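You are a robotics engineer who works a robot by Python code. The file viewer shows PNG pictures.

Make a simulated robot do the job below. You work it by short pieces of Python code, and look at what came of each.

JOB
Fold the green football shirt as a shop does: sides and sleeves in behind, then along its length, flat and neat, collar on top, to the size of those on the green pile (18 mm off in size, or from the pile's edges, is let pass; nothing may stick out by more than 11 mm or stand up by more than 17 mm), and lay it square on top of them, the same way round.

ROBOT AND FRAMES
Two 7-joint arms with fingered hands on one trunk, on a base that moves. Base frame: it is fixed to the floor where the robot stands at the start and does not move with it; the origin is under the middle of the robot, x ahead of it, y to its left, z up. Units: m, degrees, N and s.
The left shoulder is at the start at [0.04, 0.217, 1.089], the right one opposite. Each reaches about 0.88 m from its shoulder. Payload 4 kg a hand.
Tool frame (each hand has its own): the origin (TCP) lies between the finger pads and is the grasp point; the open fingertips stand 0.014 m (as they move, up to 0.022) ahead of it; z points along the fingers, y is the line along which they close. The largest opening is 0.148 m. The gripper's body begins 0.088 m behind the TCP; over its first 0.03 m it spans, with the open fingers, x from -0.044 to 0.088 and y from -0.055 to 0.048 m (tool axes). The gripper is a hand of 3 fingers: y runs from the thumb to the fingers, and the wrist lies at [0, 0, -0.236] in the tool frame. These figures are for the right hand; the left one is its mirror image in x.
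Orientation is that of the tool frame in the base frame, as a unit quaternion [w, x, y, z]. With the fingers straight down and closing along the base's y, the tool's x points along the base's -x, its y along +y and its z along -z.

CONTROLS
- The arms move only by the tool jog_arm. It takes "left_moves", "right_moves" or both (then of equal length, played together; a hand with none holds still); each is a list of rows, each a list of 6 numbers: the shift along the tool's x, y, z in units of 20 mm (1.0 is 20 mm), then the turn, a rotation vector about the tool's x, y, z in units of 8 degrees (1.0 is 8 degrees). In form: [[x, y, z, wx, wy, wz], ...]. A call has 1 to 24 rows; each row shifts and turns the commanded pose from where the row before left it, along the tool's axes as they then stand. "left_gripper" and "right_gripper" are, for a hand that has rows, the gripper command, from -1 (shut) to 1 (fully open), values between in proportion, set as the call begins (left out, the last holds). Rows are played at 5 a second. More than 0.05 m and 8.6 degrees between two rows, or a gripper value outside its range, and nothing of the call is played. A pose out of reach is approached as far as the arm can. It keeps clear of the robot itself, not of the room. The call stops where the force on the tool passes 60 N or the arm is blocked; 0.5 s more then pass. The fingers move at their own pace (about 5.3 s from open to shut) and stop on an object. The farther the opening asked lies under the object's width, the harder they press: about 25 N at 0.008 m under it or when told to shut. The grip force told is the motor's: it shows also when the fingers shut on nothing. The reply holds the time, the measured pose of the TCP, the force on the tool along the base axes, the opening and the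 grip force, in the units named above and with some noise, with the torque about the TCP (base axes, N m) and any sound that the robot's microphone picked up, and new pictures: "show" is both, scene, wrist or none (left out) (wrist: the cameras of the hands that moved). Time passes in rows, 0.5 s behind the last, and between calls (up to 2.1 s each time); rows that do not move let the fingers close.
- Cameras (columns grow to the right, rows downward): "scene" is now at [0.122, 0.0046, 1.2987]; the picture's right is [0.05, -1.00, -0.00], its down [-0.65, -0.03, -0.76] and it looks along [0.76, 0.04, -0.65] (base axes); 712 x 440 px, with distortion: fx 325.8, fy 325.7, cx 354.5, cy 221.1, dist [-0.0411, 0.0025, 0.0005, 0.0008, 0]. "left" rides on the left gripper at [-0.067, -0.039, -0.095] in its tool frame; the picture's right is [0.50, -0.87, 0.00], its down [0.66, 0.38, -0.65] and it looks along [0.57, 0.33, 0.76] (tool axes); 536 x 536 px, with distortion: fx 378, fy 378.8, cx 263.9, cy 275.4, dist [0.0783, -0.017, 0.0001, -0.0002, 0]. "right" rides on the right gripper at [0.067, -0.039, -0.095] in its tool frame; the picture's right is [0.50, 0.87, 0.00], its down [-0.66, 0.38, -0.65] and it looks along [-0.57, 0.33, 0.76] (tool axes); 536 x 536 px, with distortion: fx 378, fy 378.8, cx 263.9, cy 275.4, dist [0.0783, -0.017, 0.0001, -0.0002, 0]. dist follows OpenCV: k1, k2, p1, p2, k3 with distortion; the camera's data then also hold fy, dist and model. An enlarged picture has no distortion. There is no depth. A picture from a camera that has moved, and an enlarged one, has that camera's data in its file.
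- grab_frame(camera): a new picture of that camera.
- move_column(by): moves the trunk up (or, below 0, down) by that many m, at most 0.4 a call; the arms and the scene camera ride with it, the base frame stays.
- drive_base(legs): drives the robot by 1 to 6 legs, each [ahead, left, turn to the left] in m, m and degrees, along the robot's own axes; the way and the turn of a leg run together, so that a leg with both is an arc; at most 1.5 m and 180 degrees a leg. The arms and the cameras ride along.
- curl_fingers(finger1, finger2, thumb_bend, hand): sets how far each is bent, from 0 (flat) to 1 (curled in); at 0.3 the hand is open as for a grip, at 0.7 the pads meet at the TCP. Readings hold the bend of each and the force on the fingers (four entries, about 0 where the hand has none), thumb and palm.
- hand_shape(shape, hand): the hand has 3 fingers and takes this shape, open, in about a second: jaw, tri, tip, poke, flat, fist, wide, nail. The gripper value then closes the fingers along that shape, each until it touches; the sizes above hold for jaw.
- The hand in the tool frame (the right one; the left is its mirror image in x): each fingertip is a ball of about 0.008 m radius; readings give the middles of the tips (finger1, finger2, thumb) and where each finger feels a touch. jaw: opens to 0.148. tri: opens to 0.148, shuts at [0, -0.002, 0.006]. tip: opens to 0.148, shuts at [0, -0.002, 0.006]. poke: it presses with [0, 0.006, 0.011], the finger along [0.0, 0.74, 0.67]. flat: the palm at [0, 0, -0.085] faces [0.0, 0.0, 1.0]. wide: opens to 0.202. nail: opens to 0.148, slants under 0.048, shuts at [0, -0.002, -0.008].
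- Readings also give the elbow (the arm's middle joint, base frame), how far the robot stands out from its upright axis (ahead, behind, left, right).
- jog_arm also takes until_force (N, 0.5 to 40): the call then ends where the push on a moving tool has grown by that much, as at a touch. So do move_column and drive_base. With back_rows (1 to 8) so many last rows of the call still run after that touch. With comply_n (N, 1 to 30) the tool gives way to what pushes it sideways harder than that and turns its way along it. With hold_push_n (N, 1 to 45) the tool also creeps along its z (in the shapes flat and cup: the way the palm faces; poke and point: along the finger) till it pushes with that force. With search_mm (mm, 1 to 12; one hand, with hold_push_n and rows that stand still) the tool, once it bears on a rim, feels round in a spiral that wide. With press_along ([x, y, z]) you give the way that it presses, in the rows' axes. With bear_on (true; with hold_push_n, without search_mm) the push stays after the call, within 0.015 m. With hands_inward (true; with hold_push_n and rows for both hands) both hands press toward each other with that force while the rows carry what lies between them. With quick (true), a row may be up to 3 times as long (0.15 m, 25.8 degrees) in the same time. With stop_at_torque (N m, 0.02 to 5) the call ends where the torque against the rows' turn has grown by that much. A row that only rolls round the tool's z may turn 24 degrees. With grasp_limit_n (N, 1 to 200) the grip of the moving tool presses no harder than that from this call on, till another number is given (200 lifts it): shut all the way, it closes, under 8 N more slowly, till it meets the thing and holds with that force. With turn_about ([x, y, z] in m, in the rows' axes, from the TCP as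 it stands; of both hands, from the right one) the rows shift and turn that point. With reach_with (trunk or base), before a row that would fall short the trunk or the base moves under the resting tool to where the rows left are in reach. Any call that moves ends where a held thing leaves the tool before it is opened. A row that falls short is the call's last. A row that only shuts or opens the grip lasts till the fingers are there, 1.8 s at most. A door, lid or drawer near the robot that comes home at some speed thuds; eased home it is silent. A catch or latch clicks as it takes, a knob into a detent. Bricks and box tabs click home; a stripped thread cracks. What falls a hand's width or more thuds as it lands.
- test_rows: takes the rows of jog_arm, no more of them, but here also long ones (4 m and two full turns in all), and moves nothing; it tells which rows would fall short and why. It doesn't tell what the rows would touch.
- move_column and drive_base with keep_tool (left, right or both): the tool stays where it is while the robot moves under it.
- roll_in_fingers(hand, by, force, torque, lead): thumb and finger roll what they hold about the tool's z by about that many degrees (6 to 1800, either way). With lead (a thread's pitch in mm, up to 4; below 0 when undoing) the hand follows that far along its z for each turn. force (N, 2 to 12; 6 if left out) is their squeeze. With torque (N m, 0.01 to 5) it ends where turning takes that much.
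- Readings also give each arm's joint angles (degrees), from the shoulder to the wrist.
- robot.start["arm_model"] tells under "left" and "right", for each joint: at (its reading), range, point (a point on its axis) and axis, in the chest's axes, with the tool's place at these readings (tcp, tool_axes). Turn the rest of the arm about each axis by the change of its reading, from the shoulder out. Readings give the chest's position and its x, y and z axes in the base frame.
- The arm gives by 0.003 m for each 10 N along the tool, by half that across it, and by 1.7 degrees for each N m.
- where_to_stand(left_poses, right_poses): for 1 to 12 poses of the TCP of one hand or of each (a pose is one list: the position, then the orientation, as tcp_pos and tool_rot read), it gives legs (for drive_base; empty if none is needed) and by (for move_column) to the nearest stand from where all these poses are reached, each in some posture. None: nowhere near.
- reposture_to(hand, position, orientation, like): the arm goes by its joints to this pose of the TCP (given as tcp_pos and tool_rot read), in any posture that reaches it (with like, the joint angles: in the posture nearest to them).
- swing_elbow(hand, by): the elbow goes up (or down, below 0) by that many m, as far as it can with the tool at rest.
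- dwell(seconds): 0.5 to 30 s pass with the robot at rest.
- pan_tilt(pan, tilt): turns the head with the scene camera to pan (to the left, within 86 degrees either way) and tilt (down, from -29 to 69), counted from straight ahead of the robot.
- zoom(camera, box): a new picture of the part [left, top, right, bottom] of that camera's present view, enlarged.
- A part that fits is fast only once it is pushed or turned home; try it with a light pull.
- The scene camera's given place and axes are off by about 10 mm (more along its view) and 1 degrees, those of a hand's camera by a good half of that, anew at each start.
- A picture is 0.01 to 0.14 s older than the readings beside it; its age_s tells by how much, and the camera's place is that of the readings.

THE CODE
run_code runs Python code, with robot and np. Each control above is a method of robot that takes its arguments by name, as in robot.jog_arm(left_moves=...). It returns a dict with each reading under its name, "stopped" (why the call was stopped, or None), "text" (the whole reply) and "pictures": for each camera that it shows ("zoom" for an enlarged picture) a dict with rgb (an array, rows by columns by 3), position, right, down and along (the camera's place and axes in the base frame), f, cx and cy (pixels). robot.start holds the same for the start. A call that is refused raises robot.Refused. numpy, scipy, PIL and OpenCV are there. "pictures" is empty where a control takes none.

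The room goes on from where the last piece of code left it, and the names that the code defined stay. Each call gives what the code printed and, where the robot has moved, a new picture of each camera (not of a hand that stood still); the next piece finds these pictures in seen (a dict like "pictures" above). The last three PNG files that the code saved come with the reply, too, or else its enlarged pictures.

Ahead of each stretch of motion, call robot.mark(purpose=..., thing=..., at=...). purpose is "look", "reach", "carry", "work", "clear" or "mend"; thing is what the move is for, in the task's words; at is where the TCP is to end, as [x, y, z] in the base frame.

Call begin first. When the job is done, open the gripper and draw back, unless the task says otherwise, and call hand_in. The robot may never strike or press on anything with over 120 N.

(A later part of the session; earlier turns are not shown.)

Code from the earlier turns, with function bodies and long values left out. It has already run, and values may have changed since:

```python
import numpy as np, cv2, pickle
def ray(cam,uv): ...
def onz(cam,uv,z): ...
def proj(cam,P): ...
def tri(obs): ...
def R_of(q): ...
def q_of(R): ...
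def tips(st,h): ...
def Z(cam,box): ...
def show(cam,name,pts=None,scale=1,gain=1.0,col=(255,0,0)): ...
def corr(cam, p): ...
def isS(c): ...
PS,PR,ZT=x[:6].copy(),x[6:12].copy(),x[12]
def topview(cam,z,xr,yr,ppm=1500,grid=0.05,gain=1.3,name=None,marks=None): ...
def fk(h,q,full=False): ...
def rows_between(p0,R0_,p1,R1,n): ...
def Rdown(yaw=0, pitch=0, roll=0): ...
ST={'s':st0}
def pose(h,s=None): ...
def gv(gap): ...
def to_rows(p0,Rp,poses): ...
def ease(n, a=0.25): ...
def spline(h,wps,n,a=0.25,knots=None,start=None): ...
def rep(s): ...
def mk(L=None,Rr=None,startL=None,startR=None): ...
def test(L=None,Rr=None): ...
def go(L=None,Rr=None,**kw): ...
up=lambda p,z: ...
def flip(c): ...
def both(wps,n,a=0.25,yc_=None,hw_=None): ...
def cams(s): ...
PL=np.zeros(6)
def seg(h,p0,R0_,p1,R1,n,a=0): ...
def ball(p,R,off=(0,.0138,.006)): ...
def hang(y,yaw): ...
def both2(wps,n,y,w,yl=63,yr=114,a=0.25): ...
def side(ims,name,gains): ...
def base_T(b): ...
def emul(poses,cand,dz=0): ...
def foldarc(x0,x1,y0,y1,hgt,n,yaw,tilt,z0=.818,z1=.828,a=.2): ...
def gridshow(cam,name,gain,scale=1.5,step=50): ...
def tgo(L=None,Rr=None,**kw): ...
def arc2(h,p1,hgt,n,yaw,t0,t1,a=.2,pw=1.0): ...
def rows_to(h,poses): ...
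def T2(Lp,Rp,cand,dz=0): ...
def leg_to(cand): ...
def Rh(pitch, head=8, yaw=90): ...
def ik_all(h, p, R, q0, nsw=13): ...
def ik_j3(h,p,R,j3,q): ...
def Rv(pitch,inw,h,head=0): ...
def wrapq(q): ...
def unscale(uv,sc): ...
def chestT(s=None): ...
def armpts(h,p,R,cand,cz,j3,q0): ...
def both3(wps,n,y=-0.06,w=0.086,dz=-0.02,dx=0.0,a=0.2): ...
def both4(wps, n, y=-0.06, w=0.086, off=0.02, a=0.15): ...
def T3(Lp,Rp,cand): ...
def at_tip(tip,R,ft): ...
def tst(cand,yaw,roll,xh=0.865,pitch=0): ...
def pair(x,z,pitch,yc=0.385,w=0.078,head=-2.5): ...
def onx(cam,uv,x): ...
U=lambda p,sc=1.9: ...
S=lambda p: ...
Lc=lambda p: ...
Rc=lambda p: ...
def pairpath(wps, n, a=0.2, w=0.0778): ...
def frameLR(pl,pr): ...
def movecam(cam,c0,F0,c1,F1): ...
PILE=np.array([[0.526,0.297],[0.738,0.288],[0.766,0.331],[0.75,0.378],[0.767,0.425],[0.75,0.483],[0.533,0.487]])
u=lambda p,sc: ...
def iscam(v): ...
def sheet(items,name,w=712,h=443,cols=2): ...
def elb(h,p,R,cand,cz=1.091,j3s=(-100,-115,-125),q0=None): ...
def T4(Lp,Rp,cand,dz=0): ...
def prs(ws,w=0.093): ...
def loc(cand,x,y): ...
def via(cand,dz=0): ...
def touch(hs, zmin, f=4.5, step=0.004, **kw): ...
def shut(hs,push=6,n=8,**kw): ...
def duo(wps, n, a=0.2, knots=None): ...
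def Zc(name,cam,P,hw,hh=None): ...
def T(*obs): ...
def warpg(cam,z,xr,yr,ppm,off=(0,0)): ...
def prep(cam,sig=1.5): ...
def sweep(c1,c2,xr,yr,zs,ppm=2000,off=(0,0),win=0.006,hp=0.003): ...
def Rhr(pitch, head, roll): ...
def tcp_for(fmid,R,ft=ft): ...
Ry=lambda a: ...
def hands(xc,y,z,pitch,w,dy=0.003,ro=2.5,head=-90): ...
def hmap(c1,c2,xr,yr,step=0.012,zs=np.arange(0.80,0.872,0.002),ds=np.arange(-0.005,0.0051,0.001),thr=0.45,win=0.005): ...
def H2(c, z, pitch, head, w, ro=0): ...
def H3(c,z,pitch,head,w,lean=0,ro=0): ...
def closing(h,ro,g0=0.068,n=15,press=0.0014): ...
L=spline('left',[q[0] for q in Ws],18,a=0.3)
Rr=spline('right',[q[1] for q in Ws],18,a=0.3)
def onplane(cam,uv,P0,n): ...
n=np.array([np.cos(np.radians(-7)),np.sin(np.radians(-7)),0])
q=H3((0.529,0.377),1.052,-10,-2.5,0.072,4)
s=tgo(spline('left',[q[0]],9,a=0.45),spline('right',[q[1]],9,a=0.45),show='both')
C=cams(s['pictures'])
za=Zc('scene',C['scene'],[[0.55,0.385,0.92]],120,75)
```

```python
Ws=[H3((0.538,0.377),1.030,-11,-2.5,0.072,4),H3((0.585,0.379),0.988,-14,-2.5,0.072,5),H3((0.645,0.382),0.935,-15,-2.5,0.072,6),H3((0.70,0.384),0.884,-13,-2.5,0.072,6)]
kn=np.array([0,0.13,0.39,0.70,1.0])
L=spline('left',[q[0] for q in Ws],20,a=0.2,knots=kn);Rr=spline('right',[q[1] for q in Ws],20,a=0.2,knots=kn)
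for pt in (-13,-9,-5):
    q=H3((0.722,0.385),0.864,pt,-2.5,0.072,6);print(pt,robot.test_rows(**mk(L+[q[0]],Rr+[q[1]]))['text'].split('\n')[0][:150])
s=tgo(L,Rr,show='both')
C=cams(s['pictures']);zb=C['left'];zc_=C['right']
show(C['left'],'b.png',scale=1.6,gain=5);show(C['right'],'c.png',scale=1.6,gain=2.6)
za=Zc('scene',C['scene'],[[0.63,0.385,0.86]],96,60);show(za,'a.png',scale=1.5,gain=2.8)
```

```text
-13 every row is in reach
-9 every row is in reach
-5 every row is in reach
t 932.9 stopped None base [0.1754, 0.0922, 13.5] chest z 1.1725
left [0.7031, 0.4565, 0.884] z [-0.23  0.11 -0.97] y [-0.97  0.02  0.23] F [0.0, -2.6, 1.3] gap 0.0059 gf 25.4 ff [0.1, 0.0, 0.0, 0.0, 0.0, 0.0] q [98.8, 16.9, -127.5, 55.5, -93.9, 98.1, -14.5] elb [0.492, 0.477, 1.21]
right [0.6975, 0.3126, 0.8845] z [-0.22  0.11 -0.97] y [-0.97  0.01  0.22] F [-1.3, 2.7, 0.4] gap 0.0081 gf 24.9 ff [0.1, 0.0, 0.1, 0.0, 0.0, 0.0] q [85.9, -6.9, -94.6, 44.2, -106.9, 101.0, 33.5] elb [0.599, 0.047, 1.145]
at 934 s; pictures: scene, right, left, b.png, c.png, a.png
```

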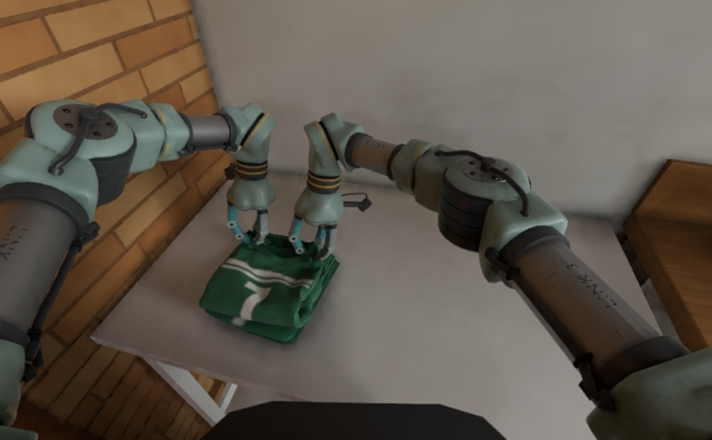

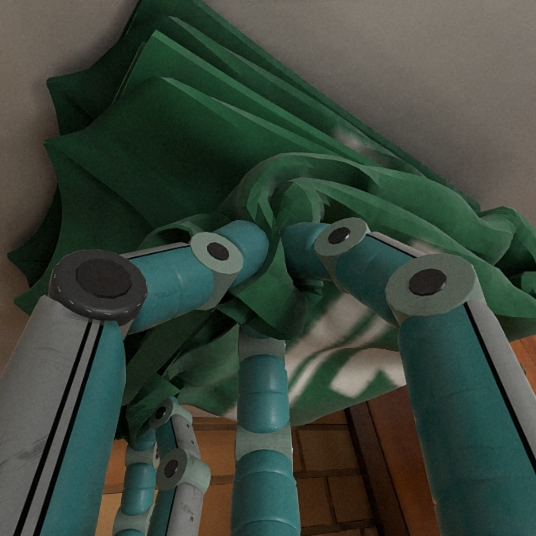

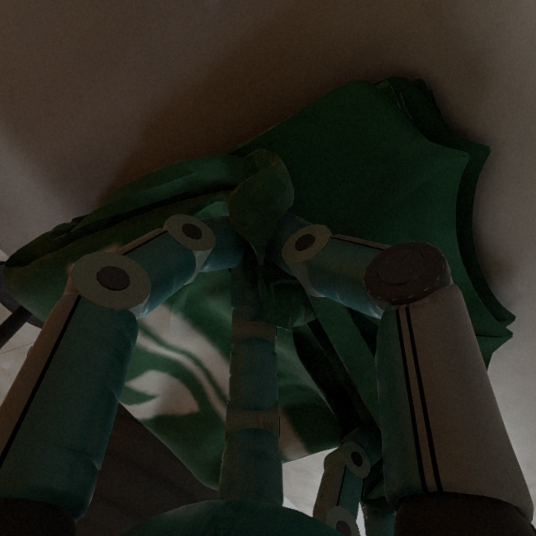

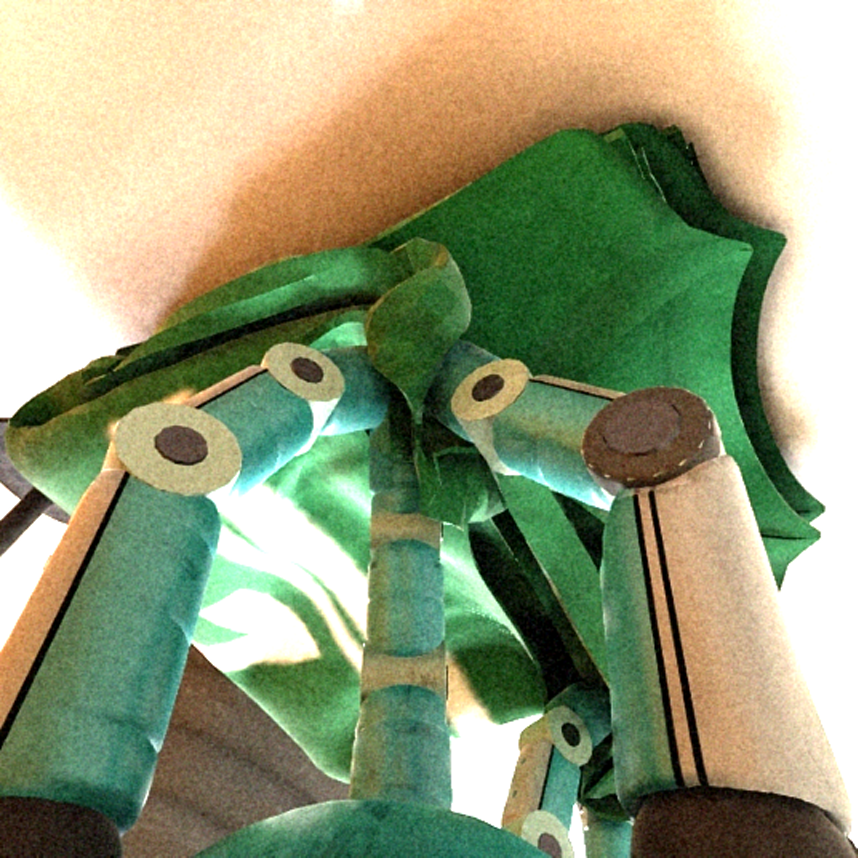

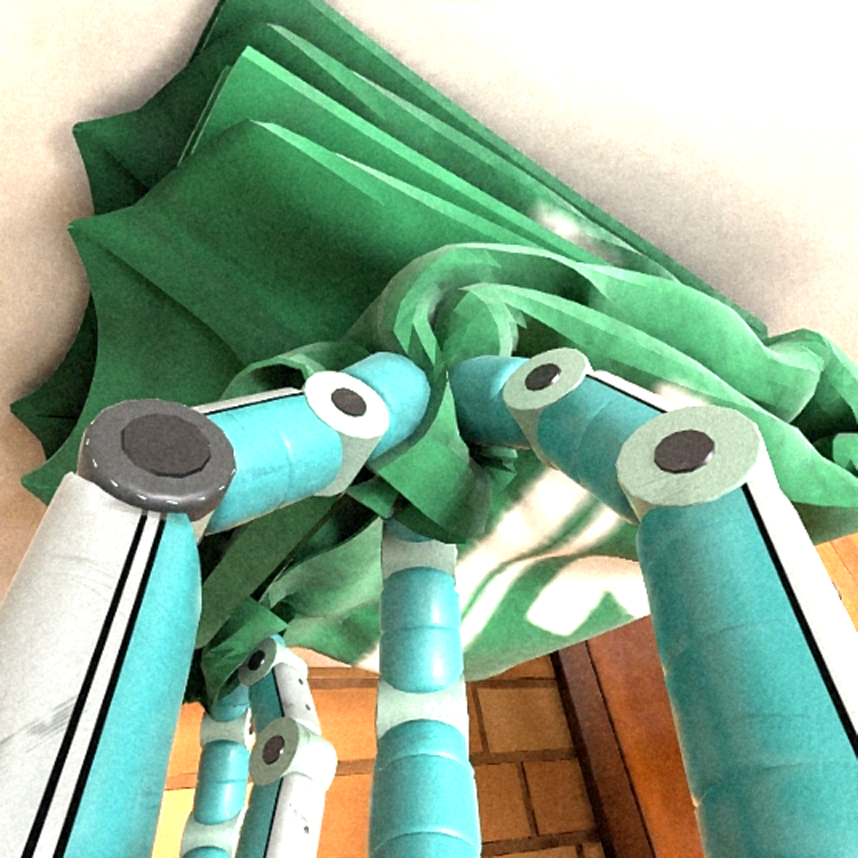

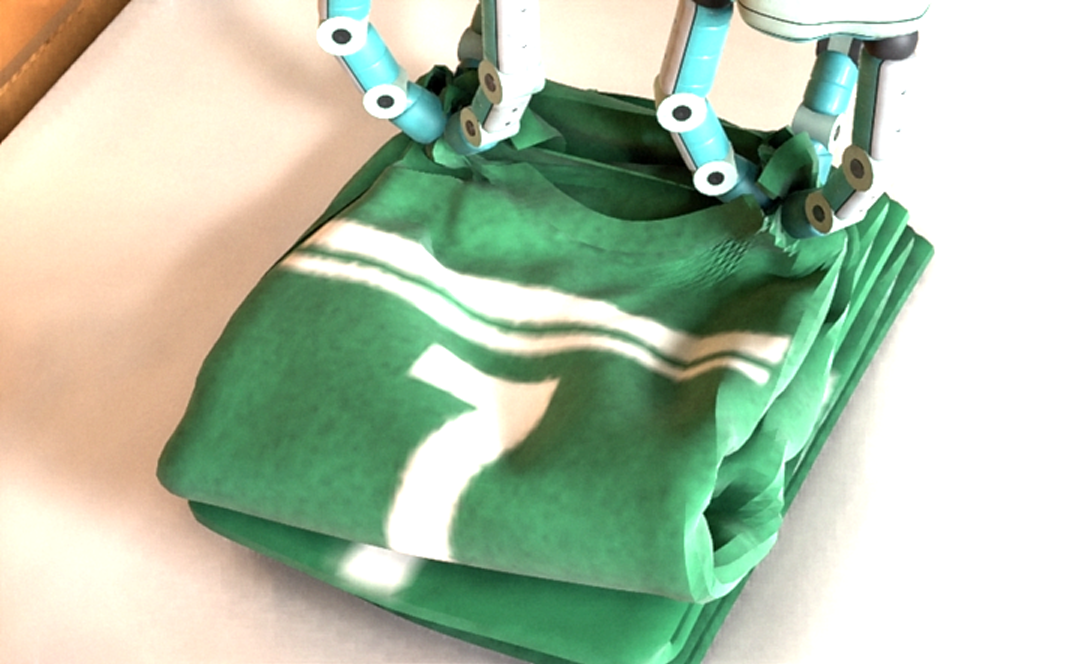

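```python
T(('a',(160,468)),('b',(7,440)))
T(('a',(700,598)),('c',(856,510)))
T(('a',(778,520)),('c',(805,332)))
T(('a',(556,380)),('c',(530,605)))
T(('a',(410,372)),('b',(195,635)))
T(('a',(786,338)),('c',(690,385)))
topview(za,0.86,(0.48,0.80),(0.24,0.54),ppm=2800,grid=0.02,gain=2.6,name='a.png',marks=PILE)
show(za,'b.png',scale=1.5,gain=2.8,pts=[[x,y,z] for x,y in ((0.527,0.294),(0.535,0.487)) for z in (0.838,0.85,0.862,0.874)])
```

```text
(('a', (160, 468)), ('b', (7, 440))) [0.543  0.4857 0.8596] [[2.5, 0.3], [-2.6, -0.5]]
(('a', (700, 598)), ('c', (856, 510))) [0.5404 0.2974 0.8769] [[-22.2, -15.4], [19.6, -20.0]]
(('a', (778, 520)), ('c', (805, 332))) [0.5839 0.2789 0.8474] [[0.7, 0.3], [-0.5, 0.7]]
(('a', (556, 380)), ('c', (530, 605))) [0.6099 0.3761 0.8778] [[-14.0, -21.5], [14.1, -20.1]]
(('a', (410, 372)), ('b', (195, 635))) [0.5827 0.4075 0.8887] [[-1.2, 0.2], [1.1, 0.3]]
(('a', (786, 338)), ('c', (690, 385))) [0.6367 0.2911 0.8754] [[3.4, 2.1], [-3.5, 4.8]]
at 934 s; pictures: a.png, b.png
```

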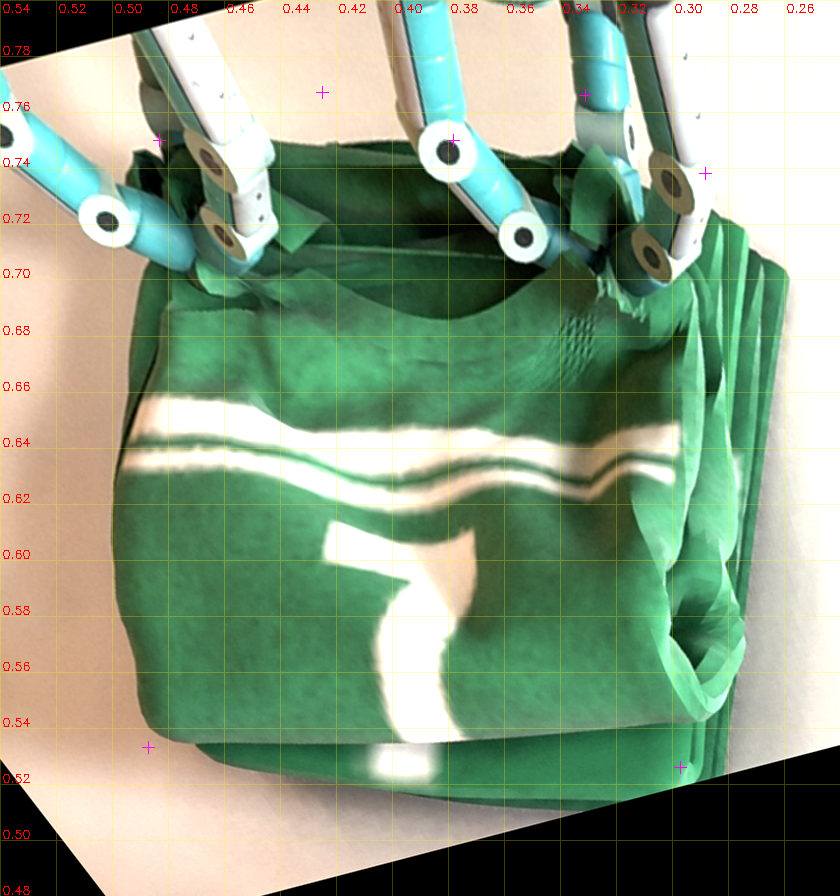

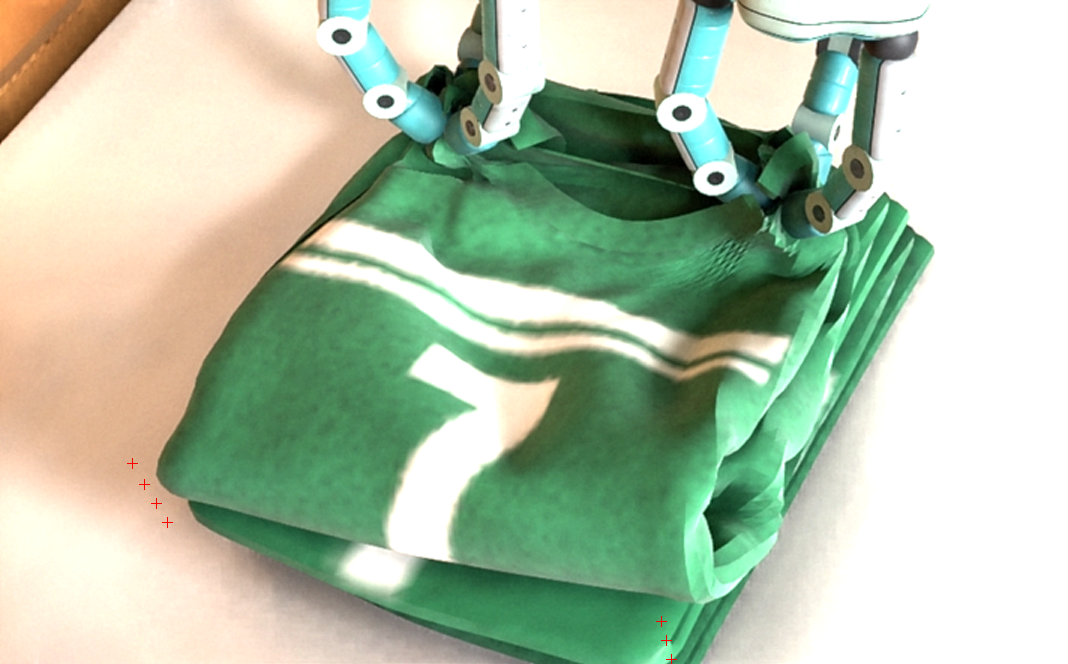

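```python
q=H3((0.727,0.385),0.866,-14,-2.5,0.072,7)
s=tgo(spline('left',[q[0]],6),spline('right',[q[1]],6),show='both')
C=cams(s['pictures']);zb=C['left'];zc_=C['right']
show(C['left'],'b.png',scale=1.6,gain=5);show(C['right'],'c.png',scale=1.6,gain=2.6)
za=Zc('scene',C['scene'],[[0.63,0.385,0.85]],96,60);show(za,'a.png',scale=1.5,gain=2.8)
```

```text
t 937.9 stopped None base [0.1753, 0.0922, 13.5] chest z 1.1724
left [0.7307, 0.4571, 0.8681] z [-0.23  0.13 -0.96] y [-0.97  0.01  0.23] F [-1.7, -2.7, 5.0] gap 0.0059 gf 24.5 ff [0.0, 0.0, 0.1, 0.0, 0.1, 0.0] q [92.8, 10.2, -125.9, 38.2, -97.1, 103.3, -24.2] elb [0.511, 0.438, 1.174]
right [0.726, 0.314, 0.8661] z [-0.24  0.13 -0.96] y [-0.97  0.01  0.24] F [-2.6, 2.5, 1.6] gap 0.0081 gf 25.2 ff [0.1, 0.1, 0.0, 0.0, 0.1, 0.1] q [83.4, -17.1, -96.6, 15.4, -105.0, 104.8, 13.4] elb [0.565, 0.103, 1.131]
at 939 s; pictures: scene, right, left, b.png, c.png, a.png
```

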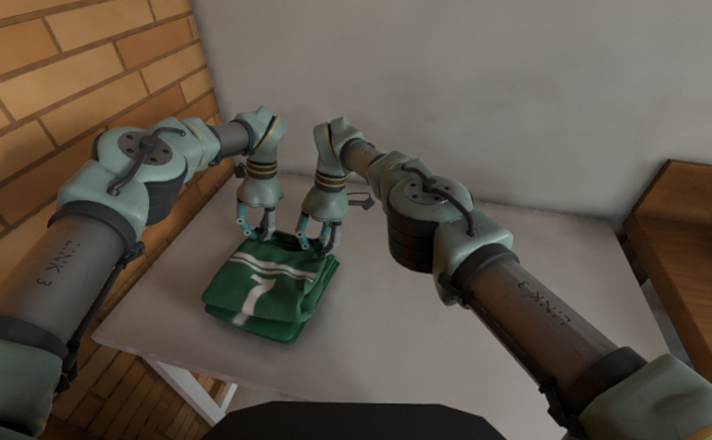

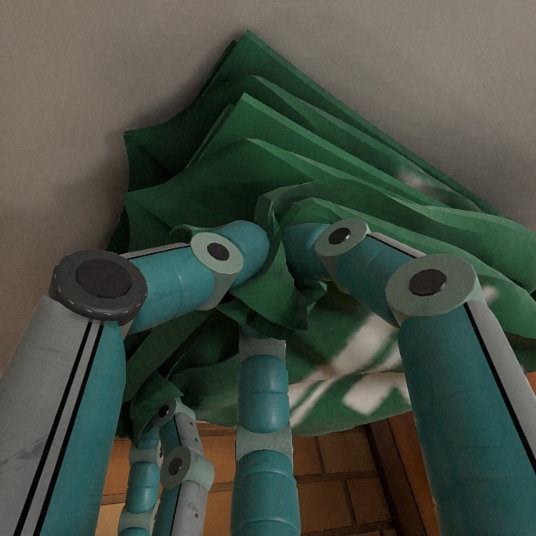

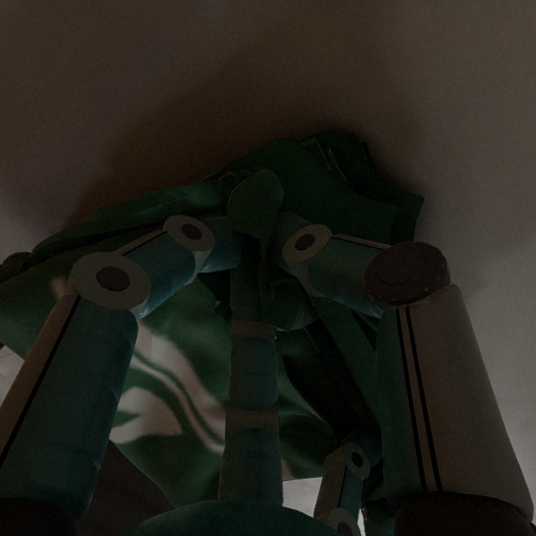

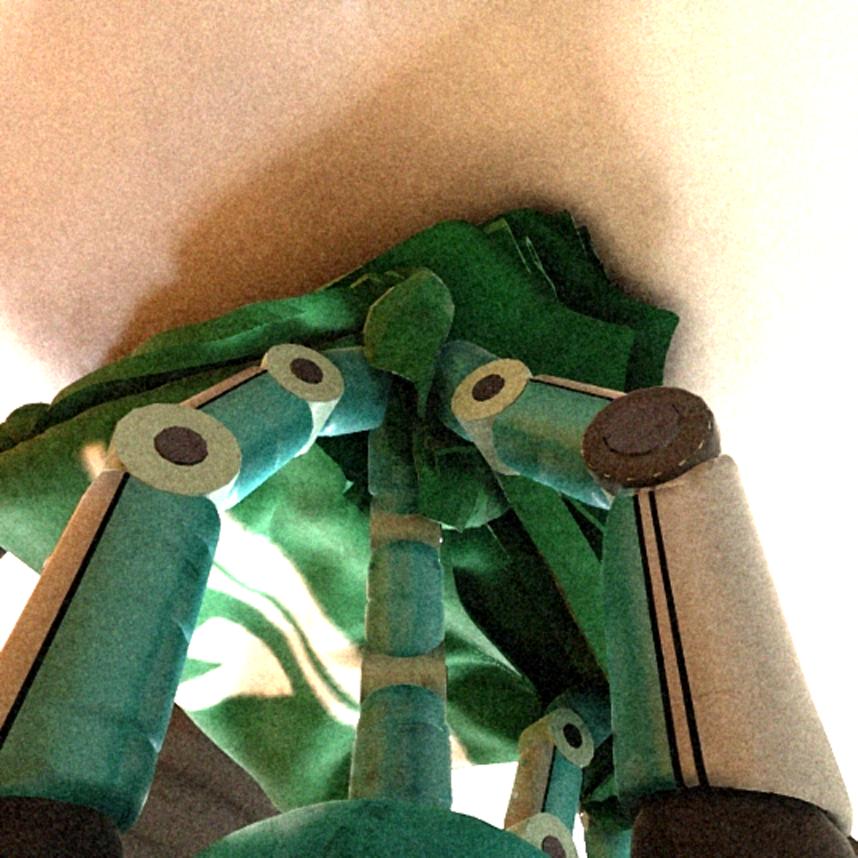

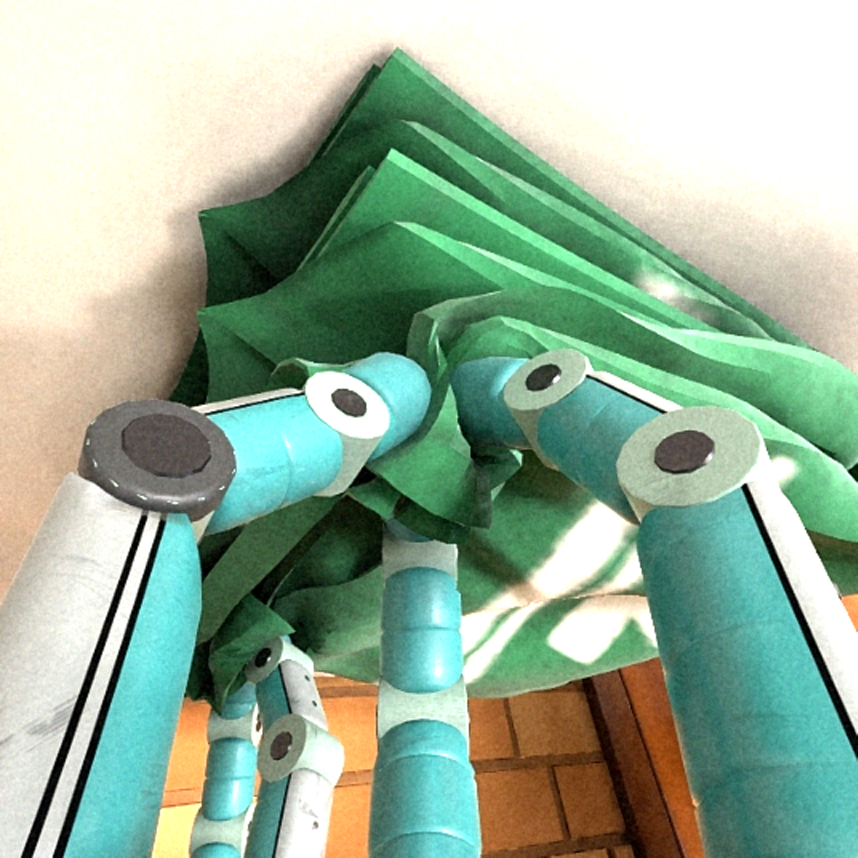

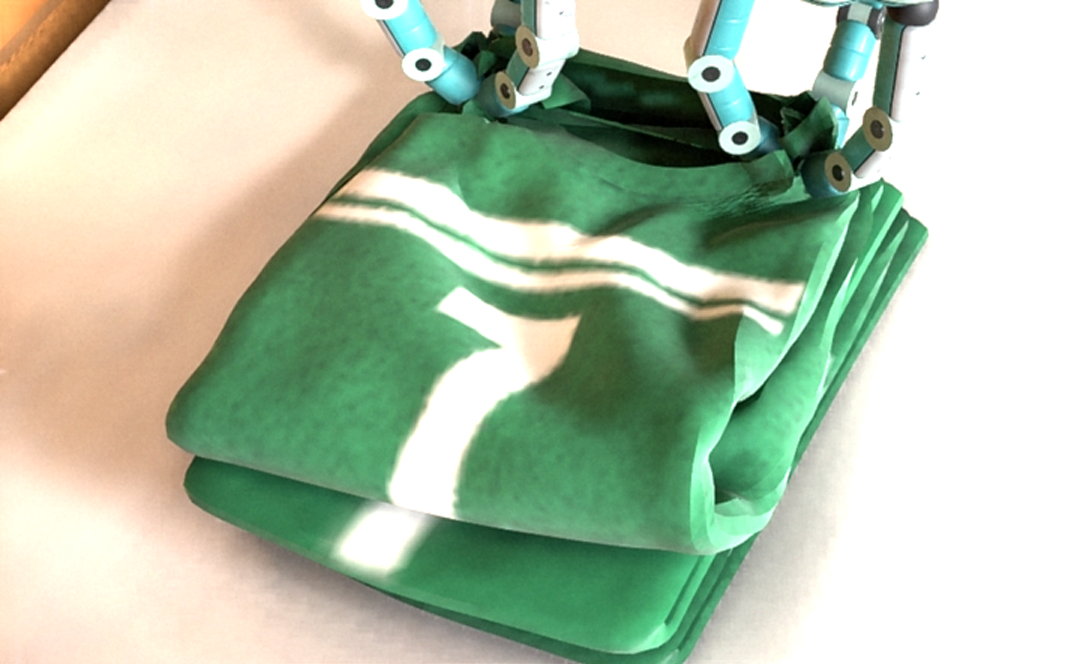

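```python
T(('a',(438,305)),('b',(205,620)))
T(('a',(578,316)),('c',(552,640)))
T(('a',(802,284)),('c',(790,462)))
T(('a',(884,180)),('c',(400,222)))
T(('a',(903,195)),('c',(392,150)))
T(('a',(928,232)),('c',(398,49)))
T(('a',(310,212)),('b',(88,447)))
topview(za,0.87,(0.48,0.80),(0.24,0.54),ppm=2800,grid=0.02,gain=2.6,name='a.png',marks=PILE)
_=hmap(za,C['right'],(0.56,0.72),(0.28,0.48),zs=np.arange(0.83,0.91,0.002),ds=np.arange(-0.01,0.0101,0.002),thr=0.5)
_=hmap(za,C['left'],(0.56,0.72),(0.30,0.50),zs=np.arange(0.83,0.91,0.002),ds=np.arange(-0.01,0.0101,0.002),thr=0.5)
```

```text
(('a', (438, 305)), ('b', (205, 620))) [0.6173 0.4147 0.8707] [[4.3, -0.7], [-4.3, -1.4]]
(('a', (578, 316)), ('c', (552, 640))) [0.6339 0.3772 0.874 ] [[-13.0, -21.7], [14.4, -21.3]]
(('a', (802, 284)), ('c', (790, 462))) [0.6512 0.2885 0.8794] [[2.3, 1.6], [-3.0, 3.6]]
(('a', (884, 180)), ('c', (400, 222))) [0.7404 0.289  0.8387] [[0.7, 0.5], [-0.9, 1.7]]
(('a', (903, 195)), ('c', (392, 150))) [0.7439 0.2823 0.8275] [[1.0, 0.6], [-1.1, 2.4]]
(('a', (928, 232)), ('c', (398, 49))) [0.7442 0.2726 0.8068] [[0.5, 0.2], [-0.5, 1.4]]
(('a', (310, 212)), ('b', (88, 447))) [0.644  0.4828 0.8709] [[3.2, 0.3], [-4.9, -1.3]]
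best (0.482, 0.002) disp/height 1.98
  y    474  462  450  438  426  414  402  390  378  366  354  342  330  318  306  294  282
0.714   74    .    .    .   68   44   52    .    .   72    .   52   38    .   84    .   42
0.702   40    .  100    .   68    .    .   80   60    .    .   50    .   44    .   56   44
0.690    .    .    .    .    .   36    .   50    .    .   96   94   70    .    .    .   60
0.678   72   28   28   36   38   36    .    .   58   60   62   94   82   36   70    .   60
0.666   48    .    .  100    .   56   46   68   74   68   66   96    .   88   88    .   62
0.654   48   44    .    .    .   76    .    .    .   80   96    .    .    .   68    .   54
0.642    .    .    .    .    .   60   30   28   28   68    .    .    .    .   48   44   52
0.630    .   88   82   78    .   60   66   28   28    .    .    .    .   48    .   50   52
0.618    .    .    .    .    .   58   58   66   30    .    .    .    .    .    .   70   44
0.606   74    .    .    .    .    .   42   46   58   60    .    .    .    .    .    .    .
0.594   74    .    .    .    .    .    .   56   58   58    .    .    .    .    .    .    .
0.582   72    .    .    .    .    .    .    .   54    .  106    .    .    .    .   28    .
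0.570   70    .    .    .    .   48    .    .    .    .    .    .    .    .    .   28    .
best (0.463, -0.004) disp/height 2.17
  y    494  482  470  458  446  434  422  410  398  386  374  362  350  338  326  314  302
0.714    .   60    .   76   56    .    .   70   52   92   70   94   98    .    .   66    .
0.702    .    .    .    .   68    .    .    .   62    .   60  100    .    .    .    .    .
0.690   80    .    .   84    .   66   84    .    .   48   34   34    .   52   76    .    .
0.678   80  104    .    .    .   38   96    .    .    .   34   34   34   32   32   60   50
0.666   80   62   70    .    .    .   62   62   52    .    .    .    .    .   54   60   50
0.654    .    .    .    .    .    .   52   78    .  100   98    .    .    .   28   28   60
0.642   60    .    .    .    .    .    .   42   42    .  100    .    .    .    .    .    .
0.630   60    .    .    .    .    .    .   42   62   62    .   72    .   66   68    .    .
0.618    .    .    .    .    .    .    .   34   92   92   84   68   68   68   66    .    .
0.606    .   64    .    .    .    .    .    .    .   38   68   68    .   74   80   86    .
0.594    .    .    .    .    .    .    .    .    .   62    .   68   48    .   92    .   56
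0.582    .    .    .    .    .    .    .    .    .    .    .    .    .   76    .   50   50
0.570    .    .    .    .    .    .    .    .    .    .    .    .    .    .    .    .   58
at 939 s; pictures: a.png
```

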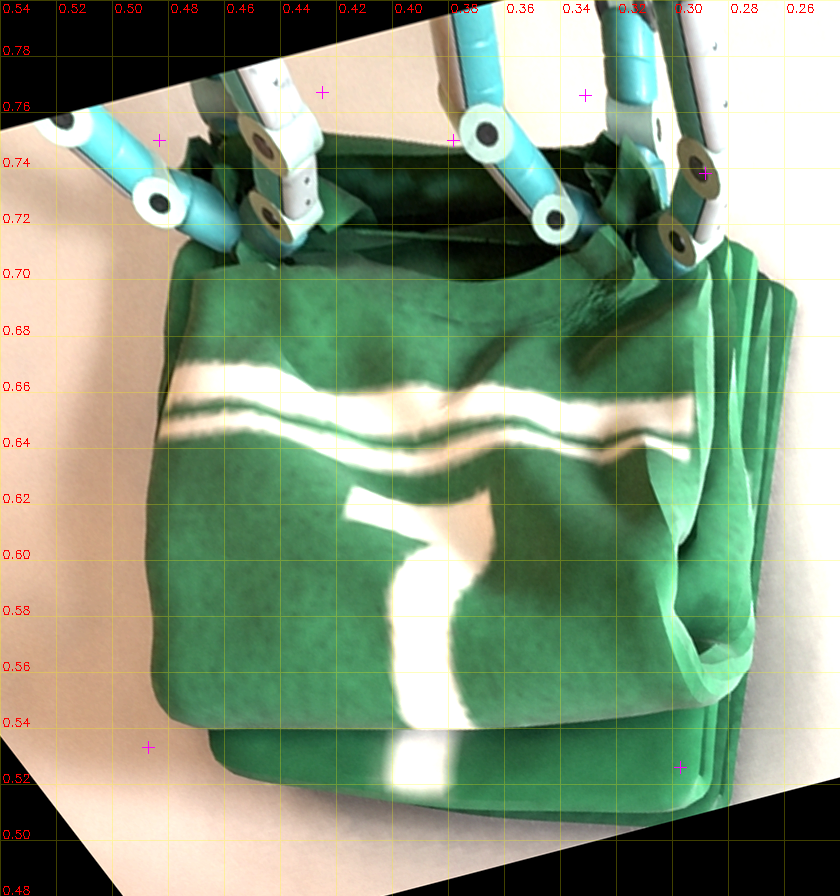

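```python
robot.mark(purpose='mend',thing='folded shirt: lay it again nearer the pile\'s front edge',at=[0.71,0.457,0.87])
Ws=[H3((0.68,0.385),0.915,-14,-3,0.072,7),H3((0.60,0.386),1.0,-13,-5,0.072,7),H3((0.54,0.386),1.06,-13,-6.5,0.072,7),H3((0.507,0.386),1.058,-14,-7,0.072,7)]
print(elb('left',*Ws[-1][0],ST['s']['robot x, y, heading'],cz=1.172,j3s=(-126,-122)))
q=H3((0.507,0.386),1.03,-14,-7,0.072,7)
print(elb('left',*q[0],ST['s']['robot x, y, heading'],cz=1.172,j3s=(-126,-122)))
L=spline('left',[q[0] for q in Ws],22,a=0.25);Rr=spline('right',[q[1] for q in Ws],22,a=0.25)
test(L,Rr)
```

```text
[(-126, np.float64(0.0), [0.34, 0.58, 1.35], [129.0, 40.0, -126.0, 107.0, -98.0, 110.0, -2.0]), (-122, np.float64(0.0), [0.35, 0.58, 1.33], [126.0, 41.0, -122.0, 107.0, -101.0, 114.0, -2.0])]
[(-126, np.float64(0.0), [0.35, 0.58, 1.33], [125.0, 41.0, -126.0, 109.0, -99.0, 107.0, 2.0]), (-122, np.float64(0.0), [0.35, 0.59, 1.32], [123.0, 42.0, -122.0, 109.0, -102.0, 110.0, 1.0])]
every row is in reach
left fingertips at the last pose, as now bent (base frame): [[0.511, 0.466, 1.052], [0.509, 0.452, 1.05], [0.526, 0.458, 1.048]]
right fingertips at the last pose, as now bent (base frame): [[0.485, 0.308, 1.053], [0.491, 0.327, 1.055], [0.501, 0.313, 1.051]]
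at 939 s; pictures: scene
```

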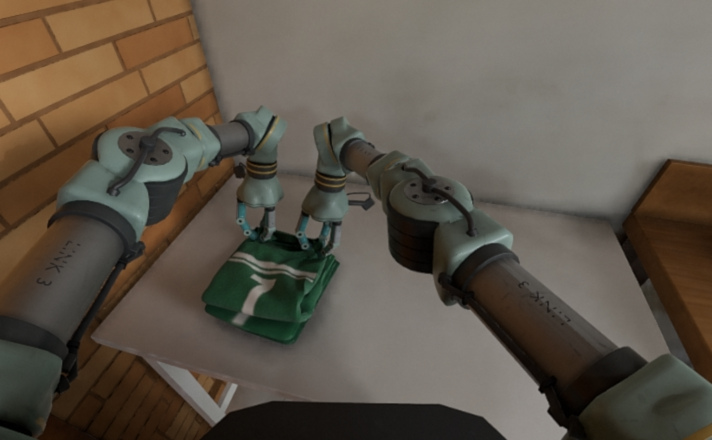

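```python
s=tgo(L,Rr,show='both')
C=cams(s['pictures']);zb=C['left'];zc_=C['right']
za=Zc('scene',C['scene'],[[0.53,0.385,0.94]],120,75);show(za,'a.png',scale=1.5,gain=2.8,pts=[[0.515+0.12*(y-0.39),y,0.85] for y in (0.29,0.39,0.49)])
z2=Zc('scene',C['scene'],[[0.507,0.386,1.05]],72,45);show(z2,'b.png',scale=1.5,gain=3.2)
show(C['right'],'c.png',scale=1.6,gain=2.6)
```

```text
t 946.1 stopped None base [0.1754, 0.0922, 13.5] chest z 1.173
left [0.5153, 0.4582, 1.0564] z [-0.23  0.15 -0.96] y [-0.97  0.09  0.24] F [0.8, -2.7, 0.7] gap 0.0059 gf 25.2 ff [0.0, 0.1, 0.0, 0.0, 0.0, 0.0] q [128.8, 41.6, -124.0, 109.7, -98.8, 111.1, 0.3] elb [0.344, 0.585, 1.342]
right [0.4968, 0.3148, 1.0566] z [-0.22  0.14 -0.97] y [-0.97  0.09  0.23] F [-0.2, 3.1, -0.4] gap 0.0081 gf 24.6 ff [0.0, 0.0, 0.0, 0.0, 0.0, 0.0] q [98.6, -1.3, -79.1, 93.7, -105.7, 106.6, 83.1] elb [0.609, 0.012, 1.234]
at 947 s; pictures: scene, right, left, a.png, b.png, c.png
```

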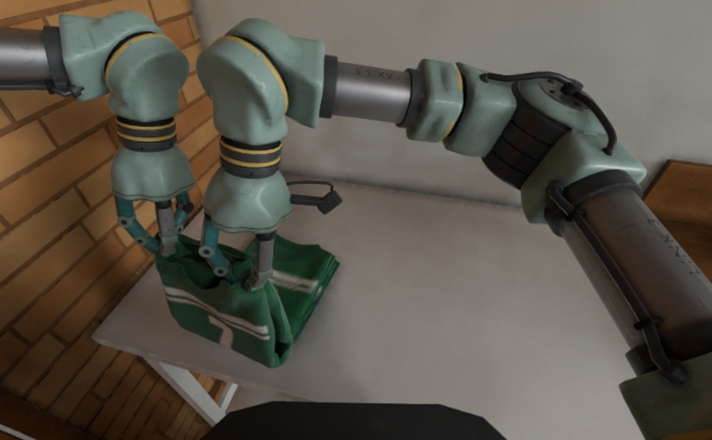

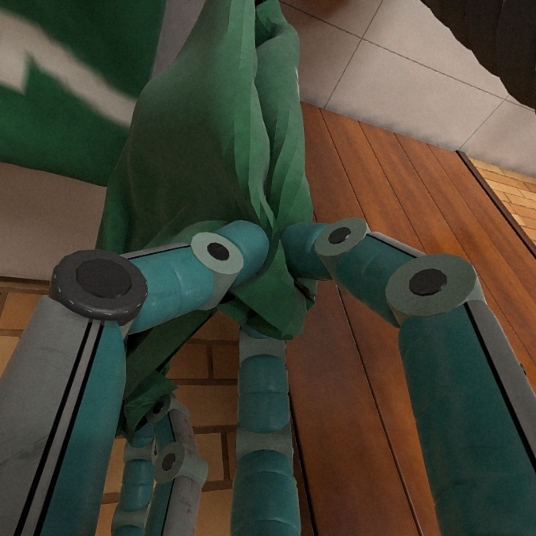

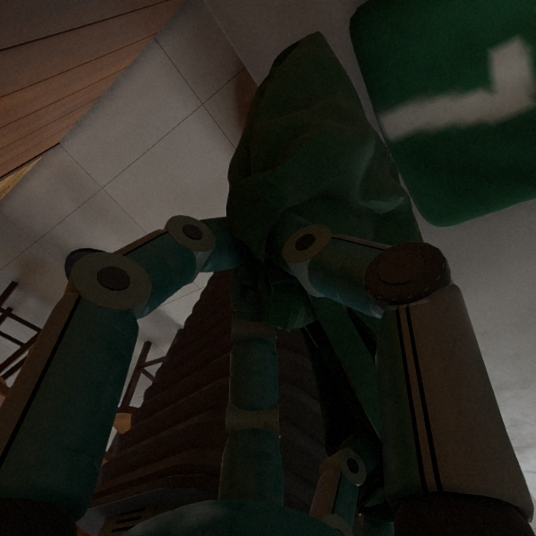

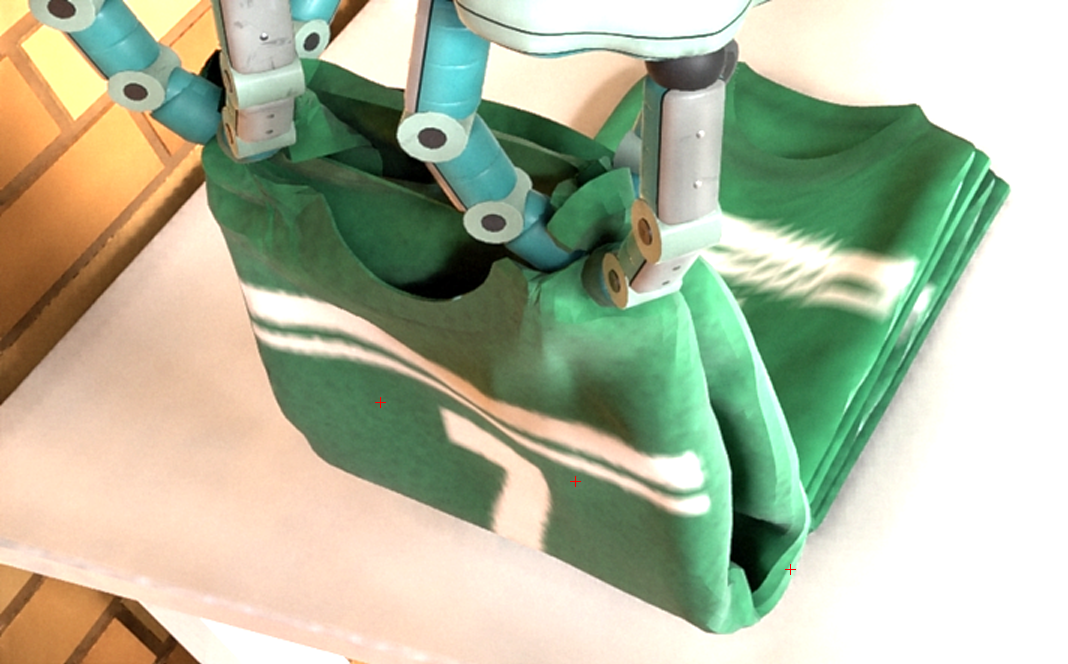

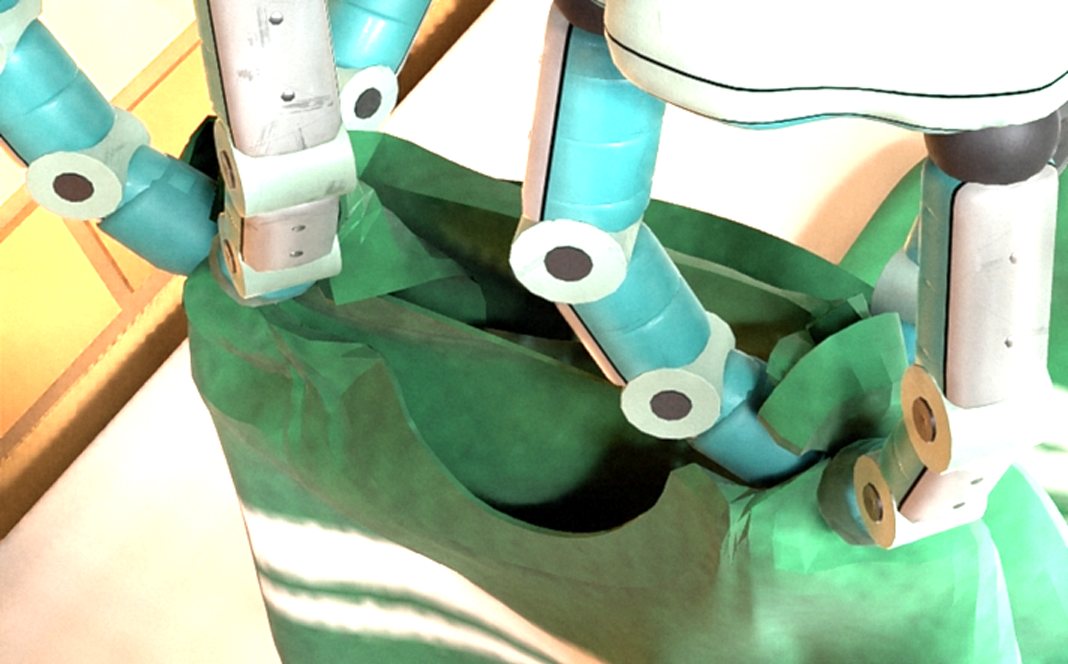

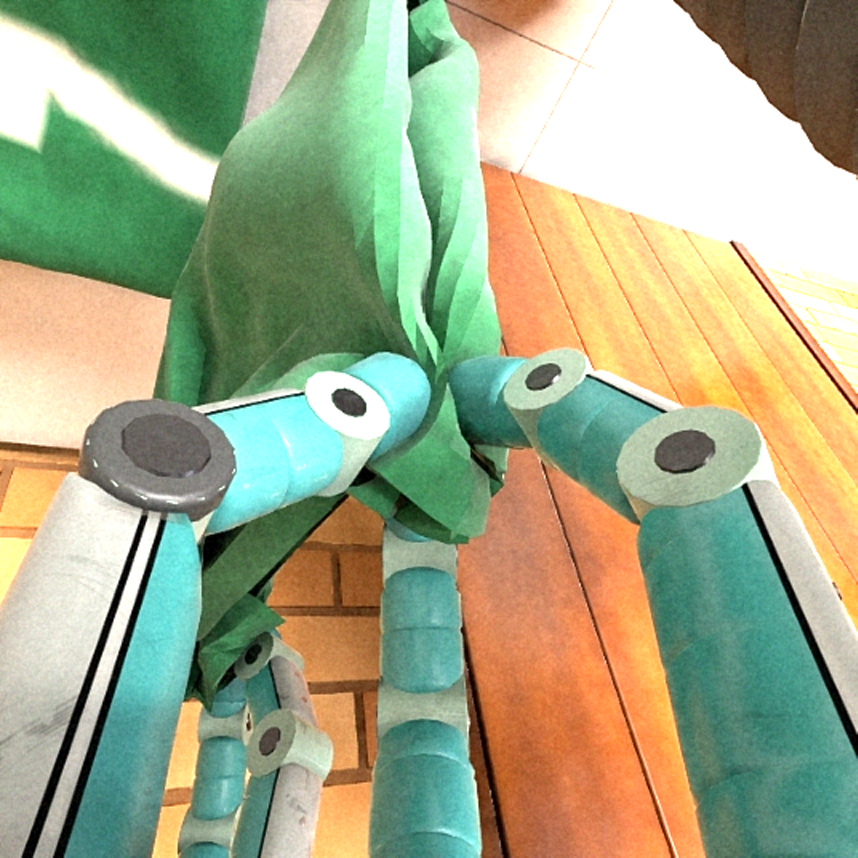

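```python
C={k:corr(robot.grab_frame(camera=k)['pictures'][k],P) for k,P in (('scene',PS),('left',PL),('right',PR))}
zb=C['left'];zc_=C['right']
za=Zc('scene',C['scene'],[[0.53,0.385,0.94]],120,75);show(za,'a.png',scale=1.5,gain=2.8,pts=[[0.515+0.12*(y-0.39),y,0.85] for y in (0.29,0.39,0.49)])
show(C['left'],'b.png',scale=1.6,gain=5);show(C['right'],'c.png',scale=1.6,gain=2.6)
```

```text
at 947 s; pictures: a.png, b.png, c.png
```

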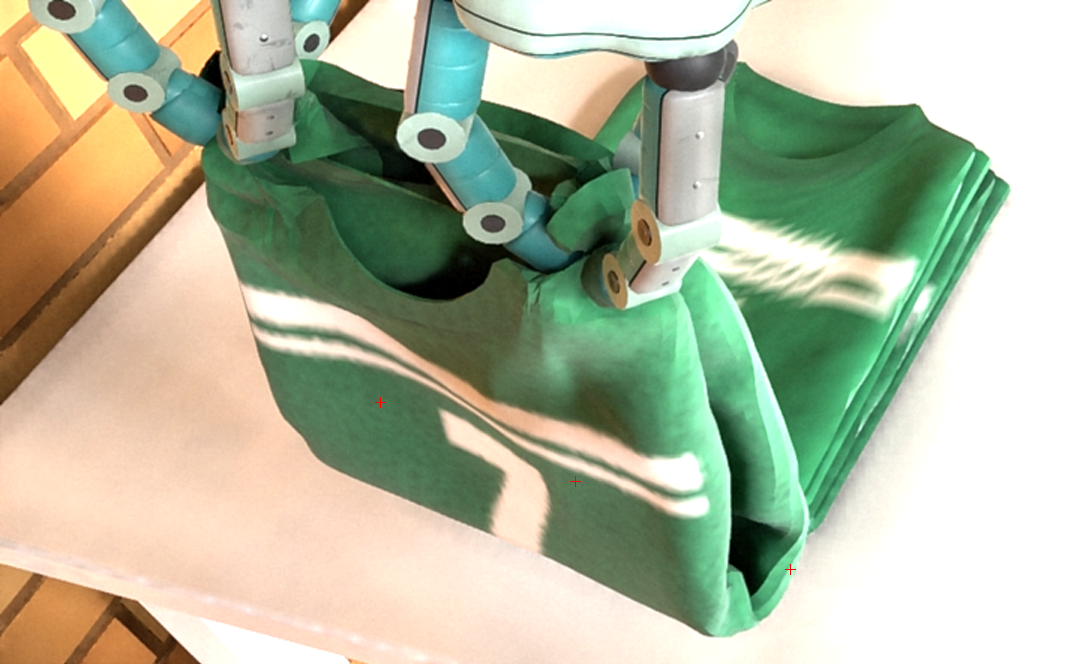

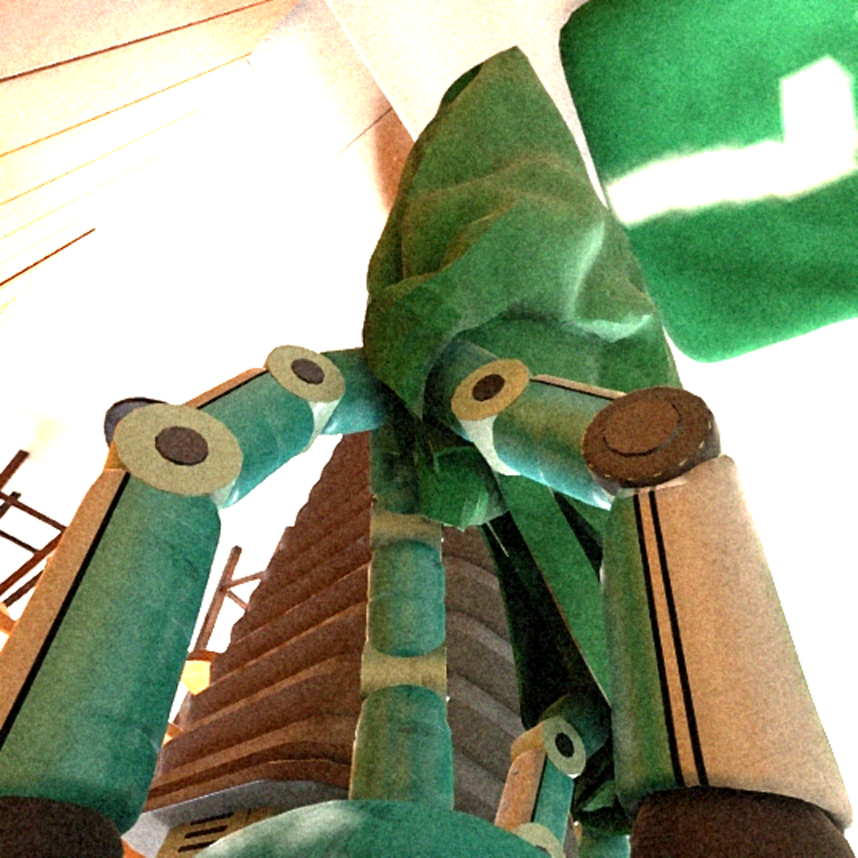

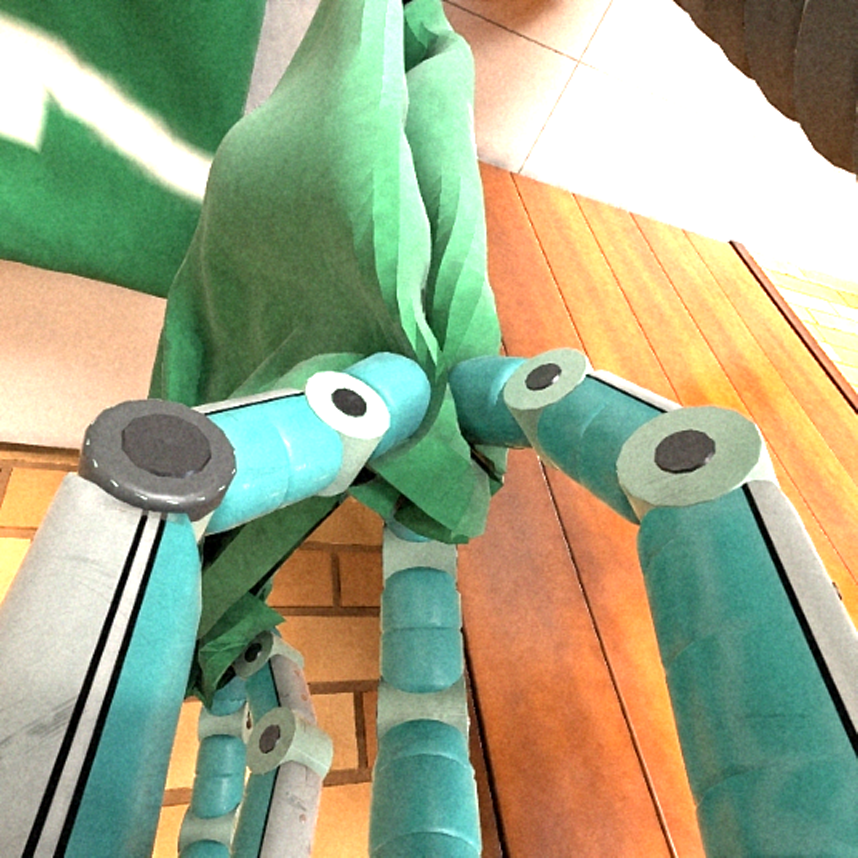

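```python
T(('a',(318,455)),('b',(517,46)))
T(('a',(290,425)),('b',(450,92)))
T(('a',(722,632)),('c',(440,5)))
T(('a',(735,570)),('c',(410,35)))
T(('a',(690,300)),('c',(470,290)))
n=np.array([np.cos(np.radians(-7)),np.sin(np.radians(-7)),0])
for dx in (-0.005,-0.015,-0.025,-0.035):
    print(dx,onplane(za,u([(318,455),(722,632),(245,292),(700,470),(520,545)],1.5),[0.506+dx,0.386,0.9],n).round(3).tolist())
print(robot.dwell.__doc__)
```

```text
(('a', (318, 455)), ('b', (517, 46))) [0.5096 0.499  0.8412] [[17.5, -7.7], [-15.3, -1.0]]
(('a', (290, 425)), ('b', (450, 92))) [0.496  0.4972 0.8797] [[2.0, -0.7], [-1.7, -0.2]]
(('a', (722, 632)), ('c', (440, 5))) [0.4673 0.2955 0.8686] [[5.2, 1.0], [-1.0, 6.1]]
(('a', (735, 570)), ('c', (410, 35))) [0.4811 0.2974 0.8904] [[-2.6, -0.8], [0.7, -3.2]]
(('a', (690, 300)), ('c', (470, 290))) [0.4942 0.2905 1.0397] [[-1.7, -1.3], [1.2, -2.9]]
-0.005 [[0.52, 0.538, 0.797], [0.493, 0.325, 0.794], [0.516, 0.508, 0.938], [0.491, 0.305, 0.94], [0.506, 0.427, 0.794]]
-0.015 [[0.507, 0.515, 0.83], [0.482, 0.313, 0.826], [0.503, 0.487, 0.962], [0.48, 0.294, 0.964], [0.494, 0.41, 0.826]]
-0.025 [[0.494, 0.492, 0.862], [0.471, 0.302, 0.858], [0.491, 0.465, 0.986], [0.469, 0.284, 0.988], [0.482, 0.393, 0.858]]
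-0.035 [[0.481, 0.469, 0.894], [0.459, 0.291, 0.891], [0.478, 0.444, 1.011], [0.457, 0.274, 1.012], [0.47, 0.376, 0.891]]
None
at 947 s; pictures: none, as the robot has not moved
```

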